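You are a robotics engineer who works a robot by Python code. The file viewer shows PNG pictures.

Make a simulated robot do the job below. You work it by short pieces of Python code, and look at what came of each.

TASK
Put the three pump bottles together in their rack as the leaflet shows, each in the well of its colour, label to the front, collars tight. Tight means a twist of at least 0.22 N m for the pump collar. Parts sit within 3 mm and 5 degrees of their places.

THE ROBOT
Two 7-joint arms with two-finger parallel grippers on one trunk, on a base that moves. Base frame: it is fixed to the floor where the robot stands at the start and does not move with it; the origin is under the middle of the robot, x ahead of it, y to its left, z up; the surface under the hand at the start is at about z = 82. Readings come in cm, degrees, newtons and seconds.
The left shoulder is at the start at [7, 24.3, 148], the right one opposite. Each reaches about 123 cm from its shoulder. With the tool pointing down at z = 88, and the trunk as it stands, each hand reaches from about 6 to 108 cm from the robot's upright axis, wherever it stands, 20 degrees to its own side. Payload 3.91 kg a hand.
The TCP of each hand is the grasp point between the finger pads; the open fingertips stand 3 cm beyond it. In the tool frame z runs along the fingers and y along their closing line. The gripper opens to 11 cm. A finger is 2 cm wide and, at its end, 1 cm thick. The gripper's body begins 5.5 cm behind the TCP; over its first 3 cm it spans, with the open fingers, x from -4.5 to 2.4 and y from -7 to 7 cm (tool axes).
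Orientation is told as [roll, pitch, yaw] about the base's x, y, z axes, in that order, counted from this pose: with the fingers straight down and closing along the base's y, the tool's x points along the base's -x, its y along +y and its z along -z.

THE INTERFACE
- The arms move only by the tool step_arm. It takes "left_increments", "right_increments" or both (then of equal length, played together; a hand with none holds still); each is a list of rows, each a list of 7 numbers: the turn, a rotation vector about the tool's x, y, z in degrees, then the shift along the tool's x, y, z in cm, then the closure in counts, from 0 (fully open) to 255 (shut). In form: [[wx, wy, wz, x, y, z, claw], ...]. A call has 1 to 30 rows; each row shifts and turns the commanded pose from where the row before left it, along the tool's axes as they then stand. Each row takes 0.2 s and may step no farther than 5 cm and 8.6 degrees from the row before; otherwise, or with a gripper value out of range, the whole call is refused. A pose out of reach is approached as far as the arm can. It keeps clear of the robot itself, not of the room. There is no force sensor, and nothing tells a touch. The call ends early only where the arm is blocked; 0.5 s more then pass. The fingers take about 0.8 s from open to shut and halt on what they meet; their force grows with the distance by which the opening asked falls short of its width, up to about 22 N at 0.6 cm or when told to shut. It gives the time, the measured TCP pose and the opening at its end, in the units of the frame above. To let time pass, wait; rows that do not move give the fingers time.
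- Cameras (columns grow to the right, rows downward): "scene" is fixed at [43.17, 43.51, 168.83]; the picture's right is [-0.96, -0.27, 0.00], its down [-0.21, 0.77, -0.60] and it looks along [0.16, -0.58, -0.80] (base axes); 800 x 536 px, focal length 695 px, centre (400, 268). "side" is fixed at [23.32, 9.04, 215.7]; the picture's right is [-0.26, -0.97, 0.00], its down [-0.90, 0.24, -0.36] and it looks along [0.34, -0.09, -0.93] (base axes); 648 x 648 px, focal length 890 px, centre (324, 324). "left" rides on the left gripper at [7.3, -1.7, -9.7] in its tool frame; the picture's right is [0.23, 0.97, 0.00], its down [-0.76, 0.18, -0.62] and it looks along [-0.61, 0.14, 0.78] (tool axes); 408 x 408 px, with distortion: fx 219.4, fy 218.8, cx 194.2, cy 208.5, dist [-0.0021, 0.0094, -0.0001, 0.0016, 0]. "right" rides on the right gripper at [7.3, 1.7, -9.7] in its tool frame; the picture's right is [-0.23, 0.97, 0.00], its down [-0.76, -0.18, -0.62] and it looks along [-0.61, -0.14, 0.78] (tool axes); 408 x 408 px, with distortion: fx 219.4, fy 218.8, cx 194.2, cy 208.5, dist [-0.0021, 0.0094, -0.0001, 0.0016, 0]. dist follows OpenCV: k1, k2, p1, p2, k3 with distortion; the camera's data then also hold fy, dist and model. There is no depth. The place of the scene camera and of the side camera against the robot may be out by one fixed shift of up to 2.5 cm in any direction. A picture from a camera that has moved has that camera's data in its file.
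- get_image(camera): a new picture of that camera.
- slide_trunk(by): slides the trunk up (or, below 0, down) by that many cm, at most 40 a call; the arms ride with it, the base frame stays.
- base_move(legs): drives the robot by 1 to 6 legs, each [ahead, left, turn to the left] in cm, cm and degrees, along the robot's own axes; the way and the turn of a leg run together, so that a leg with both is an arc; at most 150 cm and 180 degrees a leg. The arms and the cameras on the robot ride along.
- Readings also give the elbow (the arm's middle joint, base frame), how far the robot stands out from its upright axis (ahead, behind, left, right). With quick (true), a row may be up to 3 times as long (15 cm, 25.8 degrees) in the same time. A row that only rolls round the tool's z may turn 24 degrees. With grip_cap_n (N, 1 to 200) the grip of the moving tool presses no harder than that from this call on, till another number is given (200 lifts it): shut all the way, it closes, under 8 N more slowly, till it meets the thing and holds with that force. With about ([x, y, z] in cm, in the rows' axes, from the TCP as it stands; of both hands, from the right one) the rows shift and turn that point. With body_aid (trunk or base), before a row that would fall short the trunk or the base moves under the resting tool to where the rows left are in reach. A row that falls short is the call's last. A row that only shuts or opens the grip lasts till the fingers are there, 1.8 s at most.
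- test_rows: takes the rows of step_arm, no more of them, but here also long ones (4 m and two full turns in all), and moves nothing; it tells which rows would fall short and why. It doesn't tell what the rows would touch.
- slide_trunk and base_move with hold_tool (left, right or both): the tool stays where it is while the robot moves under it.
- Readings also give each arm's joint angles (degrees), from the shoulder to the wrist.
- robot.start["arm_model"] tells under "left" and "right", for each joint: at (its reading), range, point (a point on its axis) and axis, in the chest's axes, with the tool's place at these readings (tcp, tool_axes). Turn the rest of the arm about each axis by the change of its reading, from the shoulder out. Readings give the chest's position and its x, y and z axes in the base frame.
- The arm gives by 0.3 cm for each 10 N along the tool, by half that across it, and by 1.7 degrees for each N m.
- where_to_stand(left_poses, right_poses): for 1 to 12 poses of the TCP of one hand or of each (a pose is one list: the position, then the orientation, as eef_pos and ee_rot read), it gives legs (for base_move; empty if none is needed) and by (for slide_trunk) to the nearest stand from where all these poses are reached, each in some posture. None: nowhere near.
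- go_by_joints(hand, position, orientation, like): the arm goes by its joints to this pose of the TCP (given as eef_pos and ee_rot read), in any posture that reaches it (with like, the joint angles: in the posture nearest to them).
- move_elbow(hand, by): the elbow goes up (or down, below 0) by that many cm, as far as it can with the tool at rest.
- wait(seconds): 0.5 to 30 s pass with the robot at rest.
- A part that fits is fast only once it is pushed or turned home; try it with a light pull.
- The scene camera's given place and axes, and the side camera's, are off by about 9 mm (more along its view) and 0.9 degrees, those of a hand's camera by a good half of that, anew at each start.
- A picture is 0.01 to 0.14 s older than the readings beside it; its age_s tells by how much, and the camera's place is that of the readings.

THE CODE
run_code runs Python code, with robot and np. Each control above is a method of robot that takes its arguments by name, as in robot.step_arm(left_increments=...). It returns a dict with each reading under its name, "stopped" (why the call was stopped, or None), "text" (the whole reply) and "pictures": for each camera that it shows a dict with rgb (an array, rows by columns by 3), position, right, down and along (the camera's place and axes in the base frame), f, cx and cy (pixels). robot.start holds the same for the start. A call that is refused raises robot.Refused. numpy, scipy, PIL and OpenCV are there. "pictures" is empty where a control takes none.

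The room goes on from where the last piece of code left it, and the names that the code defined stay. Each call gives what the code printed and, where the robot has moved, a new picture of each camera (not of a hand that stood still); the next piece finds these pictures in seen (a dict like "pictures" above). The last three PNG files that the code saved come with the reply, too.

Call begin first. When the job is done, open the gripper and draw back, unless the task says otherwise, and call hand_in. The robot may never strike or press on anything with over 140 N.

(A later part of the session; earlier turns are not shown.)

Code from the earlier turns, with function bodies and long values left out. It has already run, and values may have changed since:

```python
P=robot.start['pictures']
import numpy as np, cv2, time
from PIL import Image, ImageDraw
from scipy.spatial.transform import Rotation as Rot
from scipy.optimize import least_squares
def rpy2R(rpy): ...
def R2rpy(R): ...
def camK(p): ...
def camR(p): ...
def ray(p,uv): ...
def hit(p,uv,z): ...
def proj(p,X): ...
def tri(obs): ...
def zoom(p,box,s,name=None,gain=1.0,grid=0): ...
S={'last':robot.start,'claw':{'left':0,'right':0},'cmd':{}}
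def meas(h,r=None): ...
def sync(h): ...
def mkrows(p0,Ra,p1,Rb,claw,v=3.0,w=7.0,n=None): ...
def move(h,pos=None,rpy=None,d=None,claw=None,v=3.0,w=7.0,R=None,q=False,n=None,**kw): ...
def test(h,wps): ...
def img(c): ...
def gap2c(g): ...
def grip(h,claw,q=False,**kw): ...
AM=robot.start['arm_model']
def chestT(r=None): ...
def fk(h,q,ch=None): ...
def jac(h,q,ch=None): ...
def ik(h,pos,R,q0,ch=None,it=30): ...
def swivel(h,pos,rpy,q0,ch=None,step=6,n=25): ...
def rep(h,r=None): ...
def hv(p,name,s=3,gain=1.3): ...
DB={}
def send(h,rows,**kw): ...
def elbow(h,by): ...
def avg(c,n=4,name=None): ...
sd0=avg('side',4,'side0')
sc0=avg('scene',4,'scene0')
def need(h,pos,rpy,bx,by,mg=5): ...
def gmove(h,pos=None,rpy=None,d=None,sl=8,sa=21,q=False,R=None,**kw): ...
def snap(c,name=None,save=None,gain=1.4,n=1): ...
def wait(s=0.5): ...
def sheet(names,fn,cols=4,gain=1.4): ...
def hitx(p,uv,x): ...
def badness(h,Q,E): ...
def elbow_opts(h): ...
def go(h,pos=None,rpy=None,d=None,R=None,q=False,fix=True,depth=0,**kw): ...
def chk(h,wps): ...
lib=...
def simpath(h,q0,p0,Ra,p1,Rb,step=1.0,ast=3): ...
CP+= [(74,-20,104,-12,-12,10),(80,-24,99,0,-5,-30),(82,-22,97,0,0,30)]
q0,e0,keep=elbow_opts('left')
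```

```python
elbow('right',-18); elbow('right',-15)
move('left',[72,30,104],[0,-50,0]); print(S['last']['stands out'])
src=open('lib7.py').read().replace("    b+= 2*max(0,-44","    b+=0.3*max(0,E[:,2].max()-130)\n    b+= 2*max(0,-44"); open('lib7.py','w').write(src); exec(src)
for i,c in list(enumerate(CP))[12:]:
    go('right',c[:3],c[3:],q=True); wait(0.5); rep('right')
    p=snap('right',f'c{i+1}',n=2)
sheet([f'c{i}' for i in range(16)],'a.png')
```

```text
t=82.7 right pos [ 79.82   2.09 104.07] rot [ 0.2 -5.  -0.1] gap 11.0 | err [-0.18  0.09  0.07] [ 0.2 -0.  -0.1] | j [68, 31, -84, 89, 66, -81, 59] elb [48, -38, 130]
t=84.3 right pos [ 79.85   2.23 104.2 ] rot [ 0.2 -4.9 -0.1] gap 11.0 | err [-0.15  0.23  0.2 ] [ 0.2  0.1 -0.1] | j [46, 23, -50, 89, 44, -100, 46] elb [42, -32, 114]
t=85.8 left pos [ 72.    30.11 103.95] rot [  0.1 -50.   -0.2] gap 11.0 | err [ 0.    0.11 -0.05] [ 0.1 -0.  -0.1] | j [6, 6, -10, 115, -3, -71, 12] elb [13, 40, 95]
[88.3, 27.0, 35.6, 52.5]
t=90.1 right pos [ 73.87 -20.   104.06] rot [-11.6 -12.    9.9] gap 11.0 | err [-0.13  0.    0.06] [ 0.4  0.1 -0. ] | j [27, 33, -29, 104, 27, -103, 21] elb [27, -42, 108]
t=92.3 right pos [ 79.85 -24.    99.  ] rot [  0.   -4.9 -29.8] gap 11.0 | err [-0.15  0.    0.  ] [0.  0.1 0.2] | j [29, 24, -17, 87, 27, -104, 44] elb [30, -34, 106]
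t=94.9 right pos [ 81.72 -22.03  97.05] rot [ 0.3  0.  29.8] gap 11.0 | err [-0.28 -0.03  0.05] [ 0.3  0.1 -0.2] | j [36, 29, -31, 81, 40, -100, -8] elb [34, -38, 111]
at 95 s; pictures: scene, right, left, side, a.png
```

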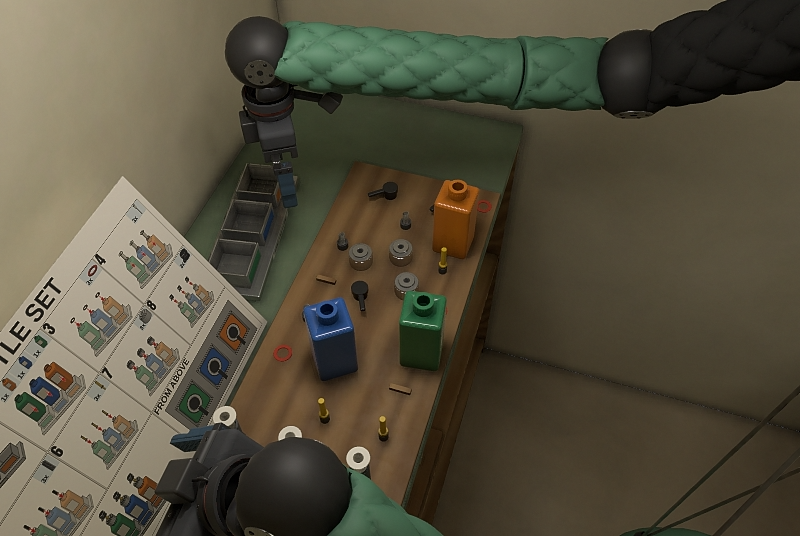

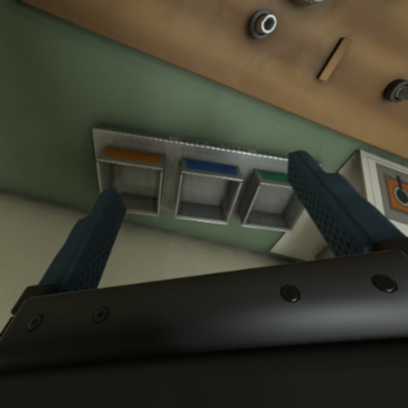

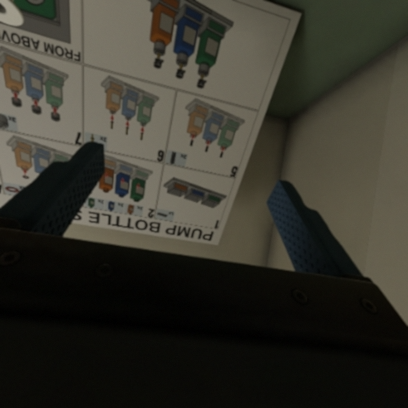

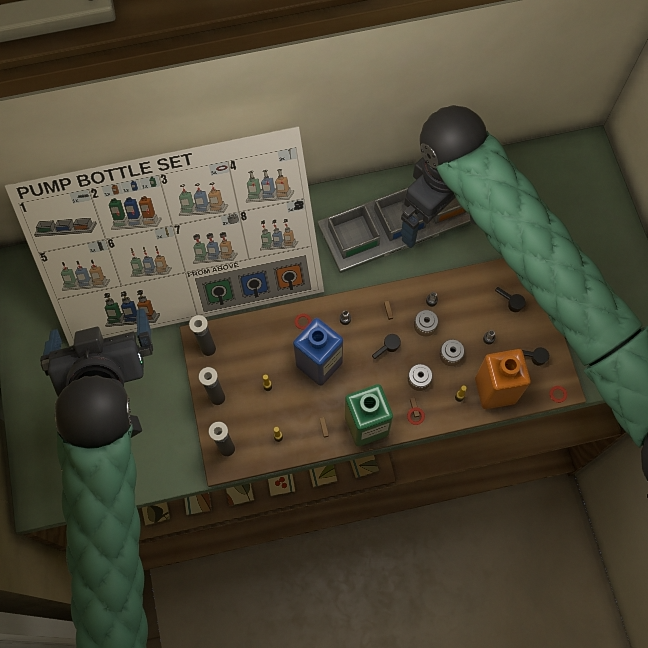

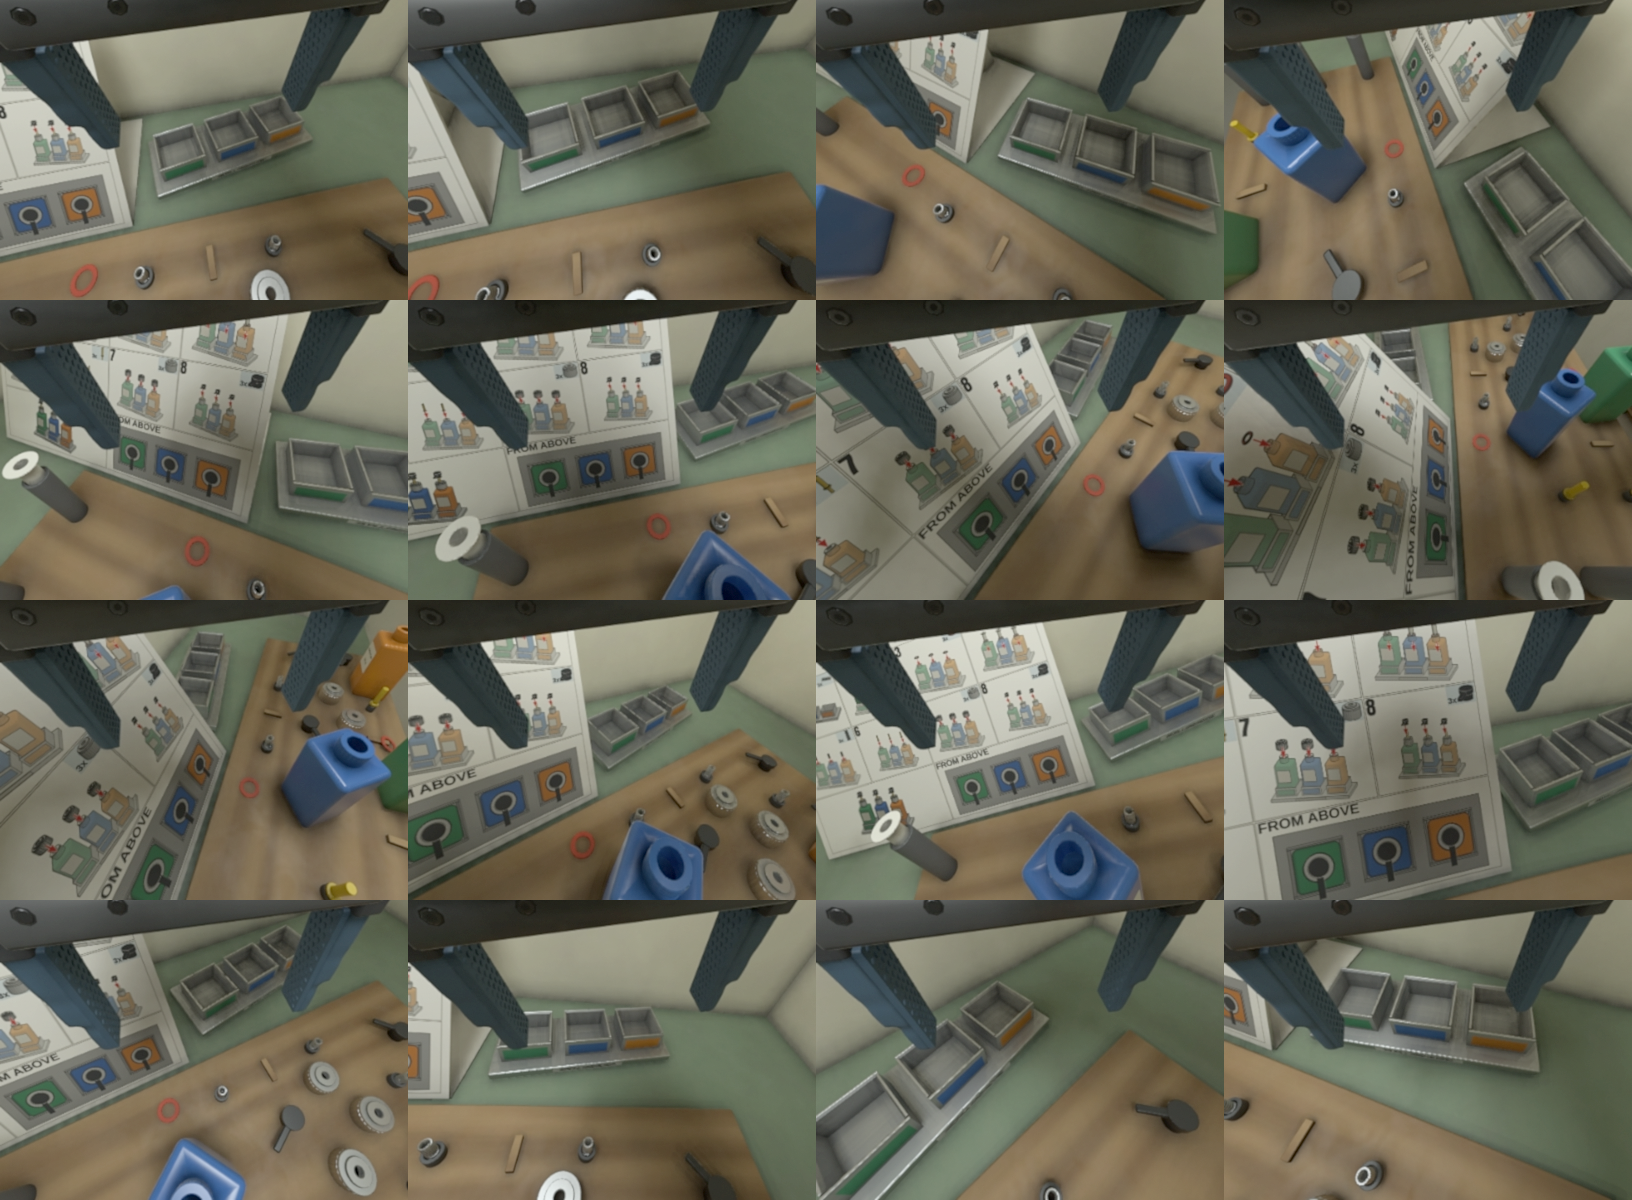

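```python
lib = r'''
def rect(p,X,e1,e2,half,res,gray=False):
    hx,hy=(half,half) if np.isscalar(half) else half
    a=np.arange(-round(hx/res),round(hx/res)+1)*res; b=np.arange(-round(hy/res),round(hy/res)+1)*res
    G=np.array(X)[None,None]+a[None,:,None]*np.array(e1)+b[:,None,None]*np.array(e2)
    uv=fproj(p,G.reshape(-1,3)).reshape(len(b),len(a),2).astype(np.float32)
    im=cv2.remap(p['rgb'],uv[...,0],uv[...,1],cv2.INTER_CUBIC)
    H,W=p['rgb'].shape[:2]; ok=(uv[...,0]>1)&(uv[...,0]<W-2)&(uv[...,1]>1)&(uv[...,1]<H-2)
    return im,ok,uv
def fproj(p,X):
    c=(np.asarray(X,float)-p['position'])@camR(p).T
    z=np.maximum(c[...,2],1e-3); x=c[...,0]/z;y=c[...,1]/z
    if 'dist' in p:
        k1,k2,p1,p2,k3=p['dist']; r2=np.minimum(x*x+y*y,9); f=1+k1*r2+k2*r2*r2
        x,y=x*f+2*p1*x*y+p2*(r2+2*x*x),y*f+p1*(r2+2*y*y)+2*p2*x*y
    return np.stack([p['f']*x+p['cx'],p.get('fy',p['f'])*y+p['cy']],-1)
def setcam(p,pos,Rc):
    q=dict(p); q['position']=np.array(pos); q['right'],q['down'],q['along']=Rc.T; return q
def ortho(R):
    u,s,vt=np.linalg.svd(R); return u@vt
def subpeak(m):
    j,i=np.unravel_index(m.argmax(),m.shape)
    if 0<i<m.shape[1]-1 and 0<j<m.shape[0]-1:
        return i+0.5*(m[j,i-1]-m[j,i+1])/(m[j,i-1]-2*m[j,i]+m[j,i+1]), j+0.5*(m[j-1,i]-m[j+1,i])/(m[j-1,i]-2*m[j,i]+m[j+1,i]), m[j,i]
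    return i,j,-1
def hp(im,s=12):
    f=np.log(im.astype(np.float32)+15); f=cv2.GaussianBlur(f,(0,0),1.0); return f-cv2.GaussianBlur(f,(0,0),s)
'''
open('lib8.py','w').write(lib); exec(lib)
names=[f'c{i}' for i in range(16)]
# nominal mount: mean of camera pose in the measured tool frame
MT=np.mean([DB[n]['meas']['right'][1].T@(DB[n]['position']-DB[n]['meas']['right'][0]) for n in names],0)
MR=ortho(np.mean([DB[n]['meas']['right'][1].T@camR(DB[n]).T for n in names],0)); print(MT,MR)
Lo=np.array([77.77,-5.49,81.3]); Lu=np.array([92.63,-5.81,107.44])-Lo; Lu/=np.linalg.norm(Lu); Lr=np.array([0,-1.,0]); Lr-=Lu*(Lr@Lu); Lr/=np.linalg.norm(Lr)
ims=[rect(DB[n],Lo-Lr*10+Lu*12,Lr,-Lu,(12,13),0.08)[0] for n in['c5','c4','c6','c11','c12','c0']]+[rect(sd0,Lo-Lr*10+Lu*12,Lr,-Lu,(12,13),0.08)[0],rect(sc0,Lo-Lr*10+Lu*12,Lr,-Lu,(12,13),0.08)[0]]
Image.fromarray(np.vstack([np.hstack(ims[:4]),np.hstack(ims[4:])])).save('a.png')
ims=[rect(DB[n],[78,-15,82],[0,-1,0],[-1,0,0],(22,16),0.1)[0] for n in['c0','c2','c3','c12','c13','c9']]+[rect(sd0,[78,-15,82],[0,-1,0],[-1,0,0],(22,16),0.1)[0],rect(sc0,[78,-15,82],[0,-1,0],[-1,0,0],(22,16),0.1)[0]]
Image.fromarray(np.vstack([np.hstack(ims[:4]),np.hstack(ims[4:])])).save('b.png')
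```

```text
[ 7.32  1.78 -9.84] [[-0.23 -0.76 -0.61]
 [ 0.97 -0.18 -0.14]
 [ 0.   -0.62  0.78]]
at 95 s; pictures: a.png, b.png
```

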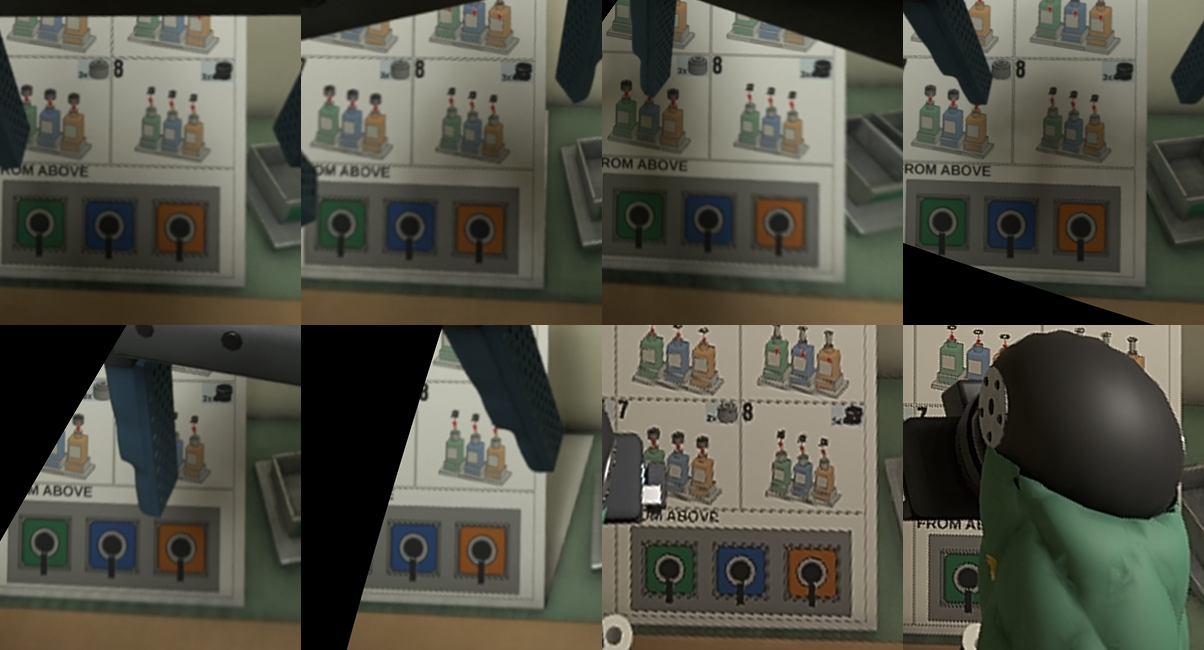

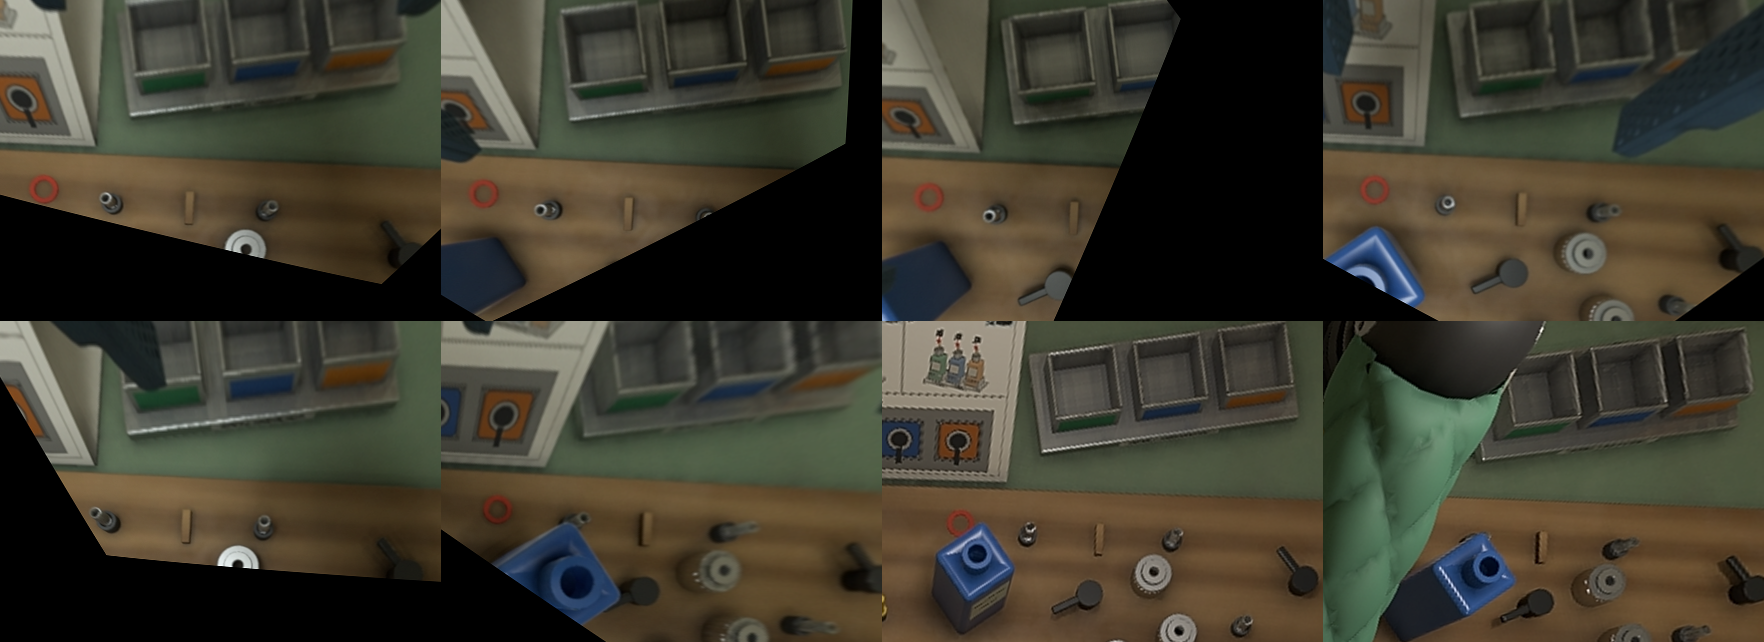

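```python
DB['scene1']=snap('scene',n=3); DB['side1']=snap('side',n=3)
def Lpt(u,v): return Lo-Lr*10+Lu*12+Lr*(u-150)*0.08-Lu*(v-162)*0.08
LM={}
for k,(u,v),ref,half in [('g',(40,224),'c5',2.6),('b',(108,227),'c5',2.6),('o',(180,230),'c5',2.6),('8',(112,69),'c5',1.9),('hd',(218,72),'c5',1.6),('b8',(175,130),'c5',3.0),('ab',(50,172),'c5',2.0),('b7',(50,130),'c4',3.0),('b4',(175,25),'c11',2.2)]:
    LM[k]=dict(X=Lpt(u,v),e1=Lr,e2=-Lu,half=half,ref=ref)
ey,ex=np.array([0,-1.,0]),np.array([-1.,0,0])
def Bpt(u,v,z=82): return np.array([78-(v-160)*.1,-15-(u-220)*.1,z])
LM['gas']=dict(X=Bpt(484-441,193),e1=ey,e2=ex,half=1.7,ref='c2')
LM['stick']=dict(X=Bpt(1522-1323,209,82.2),e1=ey,e2=ex,half=2.0,ref='c12')
LM['collar']=dict(X=np.array([67.5,-19.5,84.9]),e1=ey,e2=ex,half=1.7,ref='c12')
a=np.radians(7.5); re1=np.array([np.sin(a),-np.cos(a),0]); re2=np.array([0,0,-1.])
for k,u,v in [('sg',1087-882,424-321),('sb',1171-882,411-321),('so',1253-882,400-321)]:
    X=Bpt(u,v); v_=X-sd0['position']; X=X+v_/v_[2]*1.8
    LM[k]=dict(X=X,e1=re1,e2=re2,half=(3.2,1.3),ref='c1' if k!='sg' else 'c2')
CAL={'right':np.zeros(6),'scene':np.zeros(6),'side':np.zeros(6),'left':np.zeros(6)}
DP={}
def basepose(p):
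    return np.array(p['position'],float),ortho(camR(p).T)
def corr(p,cal=None,dp=None):
    c=p['cam']; cal=CAL[c] if cal is None else cal
    pos,Rc=basepose(p)
    pos=pos+Rc@cal[:3]; Rc=Rc@Rot.from_rotvec(cal[3:],degrees=True).as_matrix()
    if dp is not None:
        piv=p['meas'][c][0]; dR=Rot.from_rotvec(dp[3:],degrees=True).as_matrix()
        pos=piv+dR@(pos-piv)+dp[:3]; Rc=dR@Rc
    return setcam(p,pos,Rc)
views=names+['scene1','side1']
def match(thr=0.72,sr=1.3):
    OBS=[]
    for k,l in LM.items():
        res=0.06; pr=corr(DB[l['ref']],dp=DP.get(l['ref']))
        T,ok,uv=rect(pr,l['X'],l['e1'],l['e2'],l['half'],res); T=hp(T)
        hs=np.array(l['half'])*np.ones(2)+sr
        for n in views:
            p=corr(DB[n],dp=DP.get(n)); I,ok,uv=rect(p,l['X'],l['e1'],l['e2'],tuple(hs),res)
            m=cv2.matchTemplate(hp(I),T,cv2.TM_CCOEFF_NORMED); i,j,s=subpeak(m)
            if s<thr or not ok[int(j):int(j)+T.shape[0],int(i):int(i)+T.shape[1]].all(): continue
            X=l['X']+l['e1']*(i-(m.shape[1]-1)/2)*res+l['e2']*(j-(m.shape[0]-1)/2)*res
            OBS.append((k,n,fproj(p,X),s))
    return OBS
def BA(OBS,sp=0.06,sa=0.08,cams=('right','scene','side')):
    ks=list(LM); hn=[n for n in views if DB[n]['cam'] in('left','right')]
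    x0=np.r_[np.concatenate([CAL[c] for c in cams]),np.concatenate([LM[k]['X'] for k in ks]),np.concatenate([DP.get(n,np.zeros(6)) for n in hn])]
    nc=6*len(cams)
    def un(x): return {c:x[6*i:6*i+6] for i,c in enumerate(cams)},dict(zip(ks,x[nc:nc+3*len(ks)].reshape(-1,3))),dict(zip(hn,x[nc+3*len(ks):].reshape(-1,6)))
    def f(x):
        cal,Xs,dp=un(x); ps={n:corr(DB[n],cal[DB[n]['cam']],dp.get(n)) for n in views}
        r=[(fproj(ps[n],Xs[k])-uv)/0.3 for k,n,uv,s in OBS]
        r+=[dp[n]/np.array([sp]*3+[sa]*3) for n in hn]+[cal[c]/(np.array([.5]*3+[.5]*3) if c in('left','right') else np.array([2.]*3+[1.]*3)) for c in cams]
        return np.concatenate(r)
    s=least_squares(f,x0,loss='soft_l1',f_scale=2); cal,Xs,dp=un(s.x); CAL.update(cal); DP.update(dp)
    for k in ks: LM[k]['X']=Xs[k]
    e=f(s.x)[:2*len(OBS)].reshape(-1,2)*0.3; cov=np.linalg.pinv(s.jac.T@s.jac)
    print('rms',np.sqrt((e**2).mean()),'n',len(OBS),'sd',np.sqrt(np.diag(cov))[:6]); return e
t0=time.time()
for it in range(2):
    OBS=match(); e=BA(OBS); print(CAL)
print(time.time()-t0)
for k in LM: print(k,LM[k]['X'],[(n,round(float(np.linalg.norm(ee)),1)) for (kk,n,uv,s),ee in zip(OBS,e) if kk==k])
for n in names: print(n,DP[n])
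```

```text
rms 1.2597369158902563 n 99 sd [0.08 0.11 0.1  0.12 0.14 0.11]
{'right': array([-0.23, -0.5 ,  0.18, -0.36,  0.11, -0.43]), 'scene': array([ 0., -0., -0.,  0.,  0.,  0.]), 'side': array([ 0.11, -0.07, -0.01,  0.04,  0.07,  0.  ]), 'left': array([0., 0., 0., 0., 0., 0.])}
code26:55: RuntimeWarning: invalid value encountered in sqrt
  print('rms',np.sqrt((e**2).mean()),'n',len(OBS),'sd',np.sqrt(np.diag(cov))[:6]); return e
rms 0.11688103171834778 n 91 sd [0.07 0.11 0.11 0.11 0.14 0.13]
{'right': array([-0.34, -0.6 ,  0.4 , -0.41,  0.32, -0.39]), 'scene': array([ 0.,  0.,  0.,  0.,  0., -0.]), 'side': array([-0.,  0.,  0.,  0., -0.,  0.]), 'left': array([0., 0., 0., 0., 0., 0.])}
41.31804394721985
g [81.66 13.23 86.34] [('c3', 0.1), ('c4', 0.0), ('c5', 0.0), ('c6', 0.1), ('c7', 0.1), ('c10', 0.0)]
b [81.44  7.64 86.32] [('c3', 0.1), ('c4', 0.0), ('c5', 0.1), ('c6', 0.0), ('c7', 0.1), ('c8', 0.1), ('c9', 0.2), ('c10', 0.0), ('c11', 0.1), ('c12', 0.1)]
o [81.21  1.84 86.29] [('c0', 0.1), ('c3', 0.1), ('c4', 0.1), ('c5', 0.1), ('c6', 0.0), ('c7', 0.1), ('c8', 0.1), ('c9', 0.0), ('c10', 0.0), ('c11', 0.1), ('c12', 0.1)]
8 [87.83  7.27 97.42] [('c4', 0.1), ('c5', 0.1), ('c6', 0.1), ('c7', 0.1), ('c10', 0.0), ('c11', 0.1)]
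hd [87.48 -1.29 97.32] [('c4', 0.0), ('c5', 0.1), ('c6', 0.1), ('c7', 0.2), ('c8', 0.1), ('c9', 0.2), ('c10', 0.1), ('c11', 0.1), ('c12', 0.1)]
b8 [85.23  2.19 93.19] [('c0', 0.1), ('c3', 0.1), ('c4', 0.0), ('c5', 0.1), ('c6', 0.0), ('c7', 0.2), ('c8', 0.1), ('c10', 0.1), ('c11', 0.0)]
ab [83.77 12.39 90.02] [('c3', 0.0), ('c4', 0.0), ('c5', 0.0), ('c6', 0.0), ('c7', 0.0), ('c8', 0.0), ('c10', 0.1), ('c11', 0.1)]
b7 [85.5  12.46 93.01] [('c4', 0.1), ('c6', 0.0), ('c7', 0.1), ('c8', 0.1), ('c10', 0.2), ('c11', 0.2)]
b4 [ 89.56   2.02 100.55] [('c10', 0.1), ('c11', 0.1)]
gas [74.53  1.39 83.09] [('c2', 0.0), ('c3', 0.0), ('c4', 0.1), ('c5', 0.1), ('c6', 0.1), ('c7', 0.2), ('c8', 0.1), ('c9', 0.1), ('c12', 0.1)]
stick [ 72.78 -12.51  83.36] [('c5', 0.0), ('c6', 0.1), ('c7', 0.1), ('c8', 0.1), ('c9', 0.3), ('c12', 0.2)]
collar [ 67.53 -18.91  85.77] [('c6', 0.1), ('c7', 0.1), ('c9', 0.1), ('c12', 0.1)]
sg [ 217.16 -332.57  709.07] []
sb [ 83.33 -20.76  84.91] [('c1', 0.7), ('c13', 0.6), ('c14', 0.1)]
so [ 91.16 -35.01  71.79] [('c1', 0.7), ('c14', 0.5)]
c0 [ 0.   -0.03 -0.   -0.01  0.01 -0.01]
c1 [-0.01  0.43 -0.02  0.03 -0.03  0.04]
c2 [-0.02  0.    0.    0.    0.01  0.01]
c3 [ 0.02  0.04  0.04  0.03 -0.01  0.01]
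c4 [ 0.02 -0.09 -0.01 -0.05 -0.01 -0.01]
c5 [ 0.01  0.06 -0.03  0.03 -0.   -0.  ]
c6 [-0.04  0.02  0.01  0.01  0.02  0.01]
c7 [ 0.02 -0.05 -0.05 -0.04 -0.01  0.01]
c8 [ 0.03  0.    0.02 -0.01 -0.03  0.01]
c9 [ 0.02  0.06 -0.05  0.01  0.    0.04]
c10 [ 0.    0.06  0.01  0.02 -0.01  0.03]
c11 [-0.06 -0.03  0.05  0.01  0.03 -0.02]
c12 [-0.01 -0.03 -0.    0.01  0.   -0.05]
c13 [ 0.05 -0.42  0.05 -0.08 -0.04 -0.03]
c14 [-0.04 -0.   -0.03  0.03  0.07 -0.02]
c15 [0. 0. 0. 0. 0. 0.]
at 95 s; pictures: none, as the robot has not moved
```

```python
for k in('sg','sb','so'): LM.pop(k)
DP.clear()
sh=np.array([1.0,1.9,1.1])
for c,n in(('scene','scene1'),('side','side1')): CAL[c]=np.r_[basepose(DB[n])[1].T@sh,0,0,0]
OBS=match(thr=0.6,sr=1.5)
print([(k,n,round(float(s),2)) for k,n,uv,s in OBS if n[0]=='s'])
for sp,sa in((0.06,0.08),(0.01,0.02)):
    e=BA(OBS,sp,sa); print(CAL)
OBS=match(thr=0.7,sr=0.8); e=BA(OBS,0.02,0.03); print(CAL)
for k in LM: print(k,LM[k]['X'],[(n,round(float(np.linalg.norm(ee)),1)) for (kk,n,uv,s),ee in zip(OBS,e) if kk==k])
for n in names: print(n,DP[n])
```

```text
[('g', 'scene1', 0.84), ('g', 'side1', 0.87), ('b', 'scene1', 0.85), ('b', 'side1', 0.89), ('o', 'scene1', 0.84), ('o', 'side1', 0.87), ('8', 'scene1', 0.92), ('8', 'side1', 0.94), ('hd', 'scene1', 0.93), ('hd', 'side1', 0.93), ('b8', 'scene1', 0.87), ('b8', 'side1', 0.9), ('ab', 'scene1', 0.83), ('ab', 'side1', 0.83), ('b7', 'scene1', 0.8), ('b7', 'side1', 0.85), ('b4', 'scene1', 0.86), ('b4', 'side1', 0.86), ('gas', 'scene1', 0.71), ('stick', 'scene1', 0.88), ('stick', 'side1', 0.76), ('collar', 'scene1', 0.88), ('collar', 'side1', 0.82)]
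rms 0.11280191768363129 n 116 sd [0.07 0.1  0.1  0.1  0.13 0.12]
{'right': array([-0.45, -0.46,  0.21, -0.32,  0.53, -0.29]), 'scene': array([-1.41,  1.01, -1.62,  0.13, -0.34,  0.22]), 'side': array([-0.62, -0.88, -1.25, -0.14, -0.69,  0.11]), 'left': array([0., 0., 0., 0., 0., 0.])}
rms 0.4294601030689572 n 116 sd [0.04 0.05 0.03 0.07 0.07 0.06]
{'right': array([-0.45, -0.41,  0.3 , -0.25,  0.54, -0.35]), 'scene': array([-1.83,  1.12, -1.35,  0.21, -0.15,  0.19]), 'side': array([-1.13, -0.58, -1.11, -0.  , -0.47,  0.08]), 'left': array([0., 0., 0., 0., 0., 0.])}
rms 0.13782697124884263 n 112 sd [0.04 0.06 0.05 0.08 0.09 0.07]
{'right': array([-0.46, -0.48,  0.33, -0.44,  0.58, -0.42]), 'scene': array([-1.48,  1.13, -0.87,  0.24, -0.44,  0.11]), 'side': array([-0.54, -1.17, -0.05, -0.2 , -0.74, -0.05]), 'left': array([0., 0., 0., 0., 0., 0.])}
g [81.63 13.26 86.56] [('c3', 0.1), ('c4', 0.2), ('c5', 0.0), ('c6', 0.2), ('c7', 0.2), ('c10', 0.1), ('scene1', 0.0), ('side1', 0.0)]
b [81.43  7.69 86.56] [('c3', 0.2), ('c4', 0.2), ('c5', 0.1), ('c6', 0.1), ('c7', 0.1), ('c8', 0.2), ('c9', 0.3), ('c10', 0.2), ('c11', 0.3), ('c12', 0.1), ('scene1', 0.0), ('side1', 0.0)]
o [81.22  1.93 86.51] [('c0', 0.2), ('c2', 0.1), ('c3', 0.2), ('c4', 0.2), ('c5', 0.1), ('c6', 0.0), ('c7', 0.1), ('c8', 0.1), ('c9', 0.1), ('c10', 0.2), ('c11', 0.3), ('c12', 0.1), ('scene1', 0.0), ('side1', 0.1)]
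8 [87.76  7.33 97.56] [('c4', 0.2), ('c5', 0.2), ('c6', 0.1), ('c7', 0.1), ('c10', 0.1), ('c11', 0.2), ('scene1', 0.1), ('side1', 0.1)]
hd [87.42 -1.19 97.5 ] [('c3', 0.5), ('c4', 0.1), ('c5', 0.1), ('c6', 0.1), ('c7', 0.4), ('c8', 0.1), ('c9', 0.4), ('c10', 0.3), ('c11', 0.3), ('c12', 0.2), ('scene1', 0.0), ('side1', 0.0)]
b8 [85.19  2.29 93.36] [('c0', 0.2), ('c3', 0.2), ('c4', 0.0), ('c5', 0.2), ('c6', 0.0), ('c7', 0.2), ('c8', 0.1), ('c10', 0.2), ('c11', 0.1), ('scene1', 0.1), ('side1', 0.1)]
ab [83.72 12.42 90.21] [('c3', 0.1), ('c4', 0.2), ('c5', 0.1), ('c6', 0.1), ('c7', 0.2), ('c8', 0.1), ('c10', 0.1), ('c11', 0.2), ('scene1', 0.0), ('side1', 0.0)]
b7 [85.44 12.26 93.19] [('c4', 0.2), ('c6', 0.2), ('c7', 0.1), ('c8', 0.0), ('c10', 0.2), ('c11', 0.1), ('scene1', 0.1), ('side1', 0.0)]
b4 [ 89.45   1.95 100.73] [('c10', 0.3), ('c11', 0.2), ('scene1', 0.1), ('side1', 0.1)]
gas [74.53  1.34 83.31] [('c2', 0.1), ('c3', 0.1), ('c4', 0.2), ('c5', 0.2), ('c6', 0.2), ('c7', 0.2), ('c8', 0.1), ('c9', 0.2), ('c12', 0.0), ('scene1', 0.0)]
stick [ 72.81 -12.62  83.7 ] [('c0', 0.7), ('c5', 0.3), ('c6', 0.3), ('c7', 0.2), ('c8', 0.1), ('c9', 0.7), ('c12', 0.1), ('scene1', 0.3), ('side1', 0.0)]
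collar [ 67.62 -18.93  85.97] [('c6', 0.3), ('c7', 0.2), ('c9', 0.2), ('c12', 0.1), ('scene1', 0.2), ('side1', 0.0)]
c0 [-0.   -0.03 -0.   -0.02  0.01 -0.01]
c1 [-0.  0.  0.  0. -0.  0.]
c2 [-0.01  0.    0.    0.    0.    0.  ]
c3 [ 0.02  0.01  0.02  0.02 -0.01 -0.  ]
c4 [ 0.01 -0.08 -0.02 -0.04 -0.   -0.01]
c5 [ 0.    0.04 -0.02  0.02  0.    0.01]
c6 [-0.05  0.01  0.   -0.    0.03 -0.  ]
c7 [ 0.   -0.03 -0.01 -0.01 -0.   -0.01]
c8 [ 0.02 -0.01  0.01 -0.01 -0.01 -0.01]
c9 [ 0.02  0.01 -0.02  0.01 -0.01  0.02]
c10 [ 0.01  0.07  0.01  0.02 -0.01  0.02]
c11 [-0.02 -0.    0.02  0.01  0.01 -0.  ]
c12 [-0.01 -0.01 -0.01 -0.    0.01 -0.01]
c13 [0. 0. 0. 0. 0. 0.]
c14 [0. 0. 0. 0. 0. 0.]
c15 [ 0. -0.  0.  0.  0.  0.]
at 95 s; pictures: none, as the robot has not moved
```

```python
OBS=match(thr=0.7,sr=0.8); e=BA(OBS,0.04,0.05); print(CAL)
MOUNT={'right':(MT,MR)}
def toolcam(h,p=None):
    "camera in the tool frame (calibrated)"
    t,R=MOUNT[h]; base=dict(p or DB['c0' if h=='right' else 'shelf']); cal=CAL[h]
    return setcam(base,t+R@cal[:3],R@Rot.from_rotvec(cal[3:],degrees=True).as_matrix())
def ctool(p):
    "tool pose that goes with the picture's camera pose"
    t,R=MOUNT[p['cam']]; pos,Rc=basepose(p); Rt=Rc@R.T; return pos-Rt@t,Rt
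def draw(p,box,s,segs=(),pts=(),name=None,gain=1.5,grid=10,rot=False):
    box=[int(round(b)) for b in box]
    im=zoom(p,box,s,None,gain,grid); d=ImageDraw.Draw(im)
    f=lambda X:(fproj(p,X)-box[:2]+.5)*s
    for sg in segs:
        col=(255,0,255)
        if isinstance(sg,tuple): sg,col=sg
        d.line([tuple(u) for u in f(np.array(sg,float))],fill=col,width=1)
    for X in pts:
        u=f(np.array(X,float)); d.line([u[0]-5,u[1],u[0]+5,u[1]],fill=(0,255,255)); d.line([u[0],u[1]-5,u[0],u[1]+5],fill=(0,255,255))
    if rot: im=im.rotate(180)
    if name: im.save(name)
    return im
def hcat(ims,name=None):
    H=max(i.height for i in ims); o=Image.new('RGB',(sum(i.width for i in ims),H)); x=0
    for i in ims: o.paste(i,(x,0)); x+=i.width
    if name: o.save(name)
    return o
def vcat(ims,name=None):
    W=max(i.width for i in ims); o=Image.new('RGB',(W,sum(i.height for i in ims))); y=0
    for i in ims: o.paste(i,(0,y)); y+=i.height
    if name: o.save(name)
    return o
def fing(g): return [[[1,s*g/2,-3],[1,s*g/2,3],[-1,s*g/2,3],[-1,s*g/2,-3]] for s in(-1,1)]
go('right',[78,-22,100],[0,-20,0])
out=[]
for cl in(0,150,255):
    grip('right',cl); wait(0.5); p=snap('right',f'f{cl}',n=3); g=S['last']['right_finger_gap']; tc=toolcam('right',p)
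    u0=fproj(tc,np.array([0,-g/2,3]));u1=fproj(tc,np.array([0,g/2,3]))
    out.append(vcat([draw(tc,(u[0]-35,u[1]-30,u[0]+35,u[1]+40),7,fing(g),gain=2.0) for u in(u0,u1)]))
hcat(out,'a.png'); grip('right',0)
```

```text
rms 0.10037446614737652 n 113 sd [0.06 0.08 0.08 0.09 0.11 0.1 ]
{'right': array([-0.46, -0.47,  0.33, -0.42,  0.59, -0.41]), 'scene': array([-1.44,  1.08, -0.87,  0.21, -0.46,  0.11]), 'side': array([-0.53, -1.17, -0.03, -0.2 , -0.75, -0.05]), 'left': array([0., 0., 0., 0., 0., 0.])}
t=96.6 right pos [ 77.74 -22.06 100.16] rot [  0.4 -19.8  -0.2] gap 11.0 | err [-0.26 -0.06  0.16] [ 0.4  0.2 -0.1] | j [23, 30, -21, 98, 29, -90, 22] elb [25, -39, 106]
t=96.8 right pos [ 77.89 -22.18 100.01] rot [  0.3 -19.7  -0.2] gap 11.0 | err [-0.11 -0.18  0.01] [ 0.3  0.3 -0.1] | j [23, 30, -21, 98, 29, -90, 22] elb [25, -39, 106]
t=98.3 right pos [ 77.89 -22.13 100.04] rot [  0.3 -20.1  -0.2] gap 4.54 | err [-0.11 -0.13  0.04] [ 0.3 -0.1 -0.1] | j [23, 30, -21, 98, 29, -89, 22] elb [25, -39, 106]
t=99.7 right pos [ 77.86 -22.19 100.06] rot [  0.5 -19.8  -0.2] gap 0.0 | err [-0.14 -0.19  0.06] [ 0.5  0.2 -0. ] | j [23, 30, -21, 98, 29, -90, 22] elb [25, -39, 106]
t=101.4 right pos [ 77.88 -22.14  99.99] rot [  0.2 -19.9  -0.2] gap 10.98 | err [-0.12 -0.14 -0.01] [ 0.2  0.1 -0.1] | j [23, 30, -21, 98, 29, -90, 22] elb [25, -39, 106]
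at 101 s; pictures: scene, right, side, a.png
```

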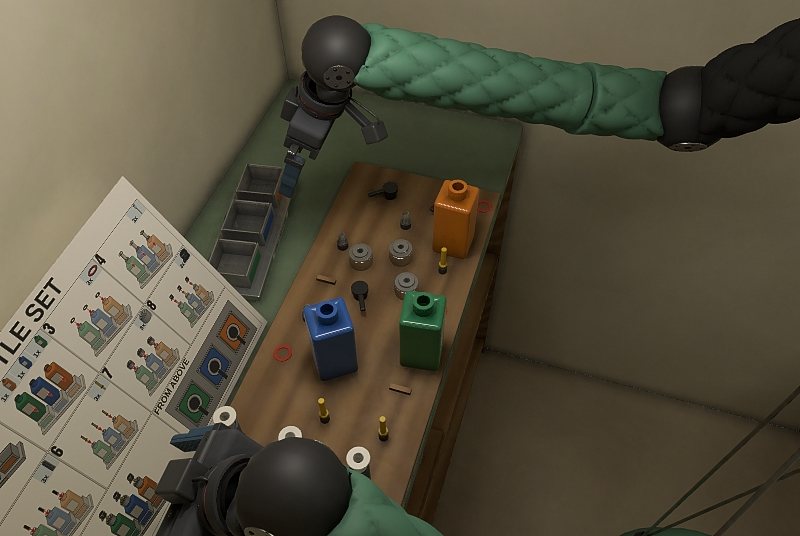

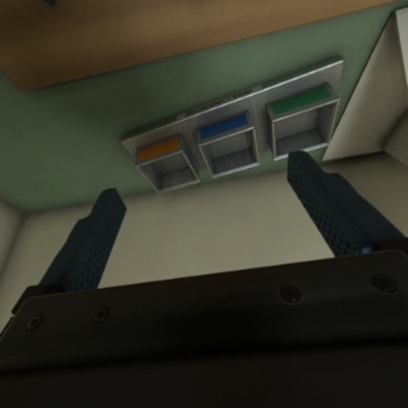

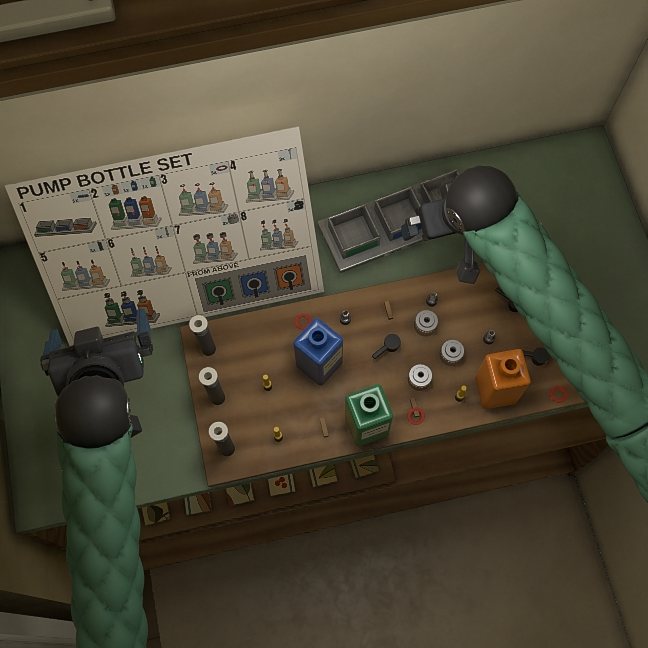

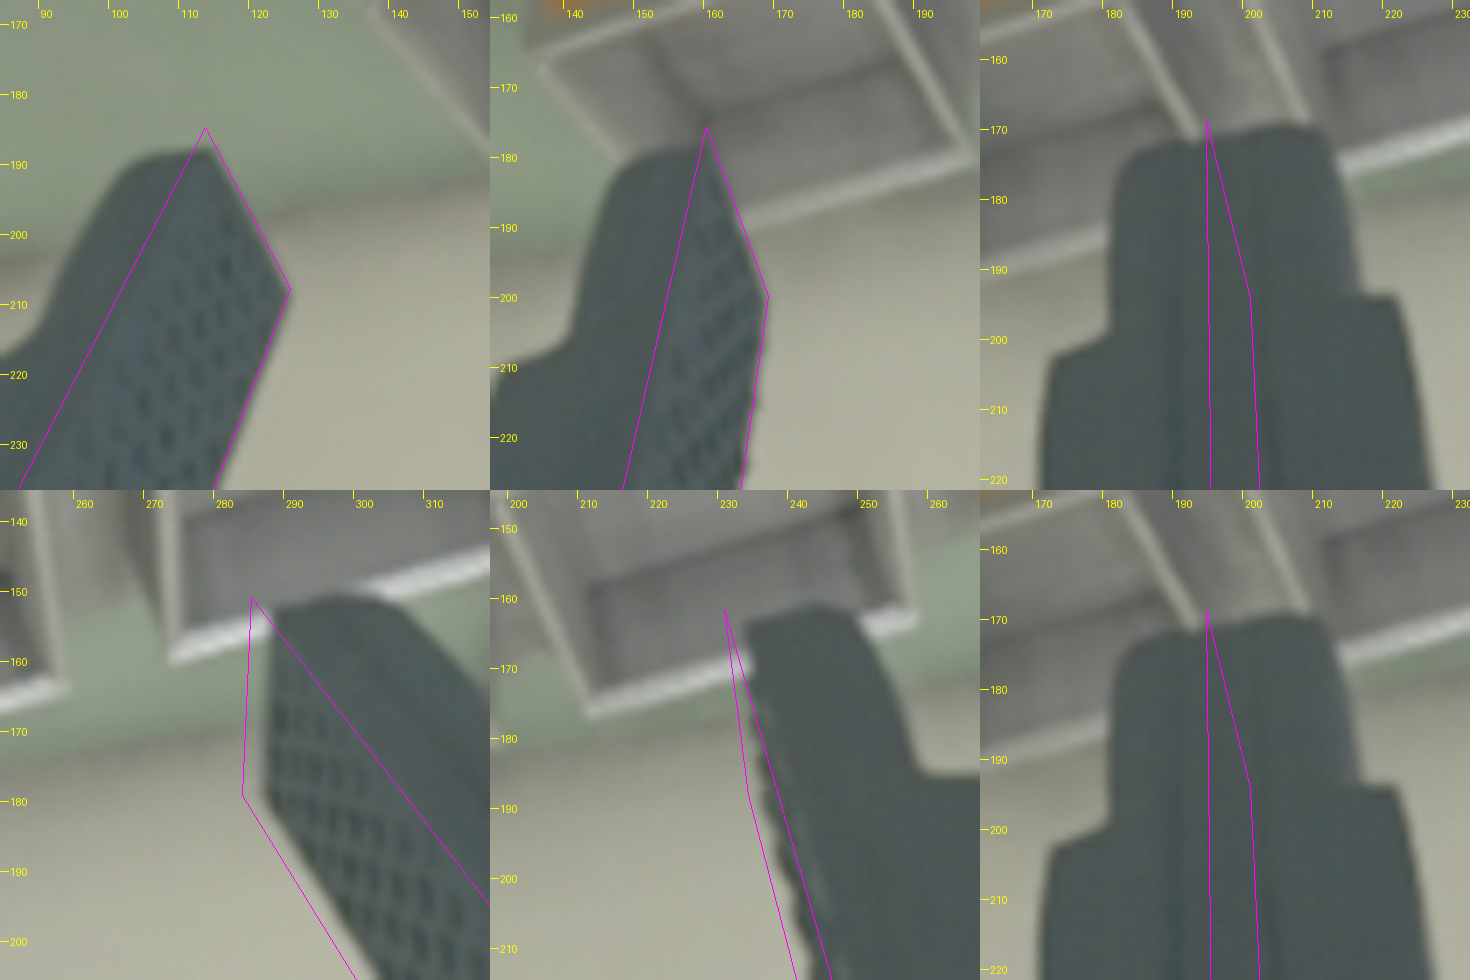

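```python
FO={'right':[(11,1,-1,(114.5,187.8)),(11,-1,-1,(126,208.5)),(11,1,1,(288.5,152.7)),(11,-1,1,(287.3,179.5)),(4.54,1,-1,(160.5,178.7)),(4.54,-1,-1,(169.3,200)),(4.54,1,1,(234,163.8))]}
def BA(OBS,sp=0.04,sa=0.05,cams=('right','scene','side')):
    ks=list(LM); hn=[n for n in views if DB[n]['cam'] in('left','right')]
    x0=np.r_[np.concatenate([CAL[c] for c in cams]),np.concatenate([LM[k]['X'] for k in ks]),np.concatenate([DP.get(n,np.zeros(6)) for n in hn]),1,3,0]
    nc=6*len(cams)
    def un(x): return {c:x[6*i:6*i+6] for i,c in enumerate(cams)},dict(zip(ks,x[nc:nc+3*len(ks)].reshape(-1,3))),dict(zip(hn,x[nc+3*len(ks):-3].reshape(-1,6)))
    def f(x):
        cal,Xs,dp=un(x); ps={n:corr(DB[n],cal[DB[n]['cam']],dp.get(n)) for n in views}
        r=[(fproj(ps[n],Xs[k])-uv)/0.2 for k,n,uv,s in OBS]
        r+=[dp[n]/np.array([sp]*3+[sa]*3) for n in hn]+[cal[c]/(np.array([.5]*3+[.5]*3) if c in('left','right') else np.array([2.]*3+[1.]*3)) for c in cams]
        r.append((x[-3:]-[1,3,0])/np.array([.15,.07,.1]))
        for h in FO:
            if h not in cams: continue
            t,R=MOUNT[h]; tc=setcam(DB['c0'],t+R@cal[h][:3],R@Rot.from_rotvec(cal[h][3:],degrees=True).as_matrix())
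            r+=[(fproj(tc,np.array([sx*x[-3],sy*(g/2+x[-1]),x[-2]]))-uv)/0.5 for g,sx,sy,uv in FO[h]]
        return np.concatenate(r)
    s=least_squares(f,x0,loss='soft_l1',f_scale=2); cal,Xs,dp=un(s.x); CAL.update(cal); DP.update(dp)
    for k in ks: LM[k]['X']=Xs[k]
    e=f(s.x)[:2*len(OBS)].reshape(-1,2)*0.2; cov=np.linalg.pinv(s.jac.T@s.jac)
    print('rms',np.sqrt((e**2).mean()),'n',len(OBS),'sd',np.sqrt(np.abs(np.diag(cov)))[:6],'finger',s.x[-3:],f(s.x)[-14:]*.5); return e
e=BA(OBS); print(CAL,LM['gas']['X'])
SV=[(70,-26,102,0,-5,0),(62,-28,103,0,-15,0),(56,-30,104,0,-15,20),(52,-14,104,0,-15,0),(60,-10,104,0,-15,40),(62,2,104,0,-10,0),(52,4,104,0,-15,-10)]
for i,c in enumerate(SV):
    go('right',c[:3],c[3:],q=True); wait(0.5); rep('right'); snap('right',f's{i}',n=3)
sheet([f's{i}' for i in range(len(SV))],'a.png')
```

```text
rms 0.08719173631743861 n 113 sd [0.03 0.04 0.06 0.07 0.07 0.08] finger [0.92 2.95 0.07] [-0.39 -0.45 -0.6  -0.09 -0.13  0.48 -0.36 -0.31  0.3  -0.51 -0.35  0.53 -0.23  0.08]
{'right': array([-0.57, -0.53,  0.37, -0.41,  0.7 , -0.38]), 'scene': array([-1.21,  1.07, -0.85,  0.18, -0.57,  0.13]), 'side': array([-0.23, -1.18, -0.07, -0.22, -0.86, -0.08]), 'left': array([0., 0., 0., 0., 0., 0.])} [74.5   1.31 83.2 ]
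t=103.3 right pos [ 69.86 -26.22 102.13] rot [ 0.3 -5.1  0.1] gap 10.98 | err [-0.14 -0.22  0.13] [ 0.3 -0.1  0.1] | j [21, 34, -18, 103, 38, -105, 23] elb [22, -43, 107]
t=106.0 right pos [ 61.75 -28.23 103.08] rot [  0.4 -14.9  -0.2] gap 10.98 | err [-0.25 -0.23  0.08] [ 0.4  0.1 -0.1] | j [6, 34, -6, 117, 33, -101, 20] elb [12, -43, 104]
t=108.7 right pos [ 55.92 -30.19 104.15] rot [  0.3 -15.   19.9] gap 10.98 | err [-0.08 -0.19  0.15] [ 0.3  0.1 -0. ] | j [-1, 32, 3, 122, 38, -103, -4] elb [6, -42, 102]
t=113.6 right pos [ 51.88 -14.13 104.18] rot [  0.3 -14.8   0.1] gap 10.98 | err [-0.12 -0.13  0.18] [0.3 0.2 0.2] | j [3, 30, -17, 131, 25, -107, 33] elb [9, -39, 101]
t=115.7 right pos [ 59.99 -10.2  104.14] rot [  0.1 -15.   40.2] gap 10.98 | err [-0.01 -0.2   0.14] [0.1 0.1 0.2] | j [15, 34, -26, 121, 41, -100, 1] elb [19, -42, 105]
t=119.7 right pos [ 61.57   1.91 104.08] rot [  0.5 -10.    0. ] gap 10.98 | err [-0.43 -0.09  0.08] [ 0.5 -0.   0.1] | j [27, 26, -42, 116, 32, -108, 51] elb [28, -34, 105]
t=122.5 right pos [ 51.63   3.97 104.11] rot [  0.2 -14.8  -9.9] gap 10.98 | err [-0.37 -0.03  0.11] [0.2 0.2 0.2] | j [29, 32, -56, 128, 29, -108, 76] elb [28, -39, 108]
at 123 s; pictures: scene, right, side, a.png
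```

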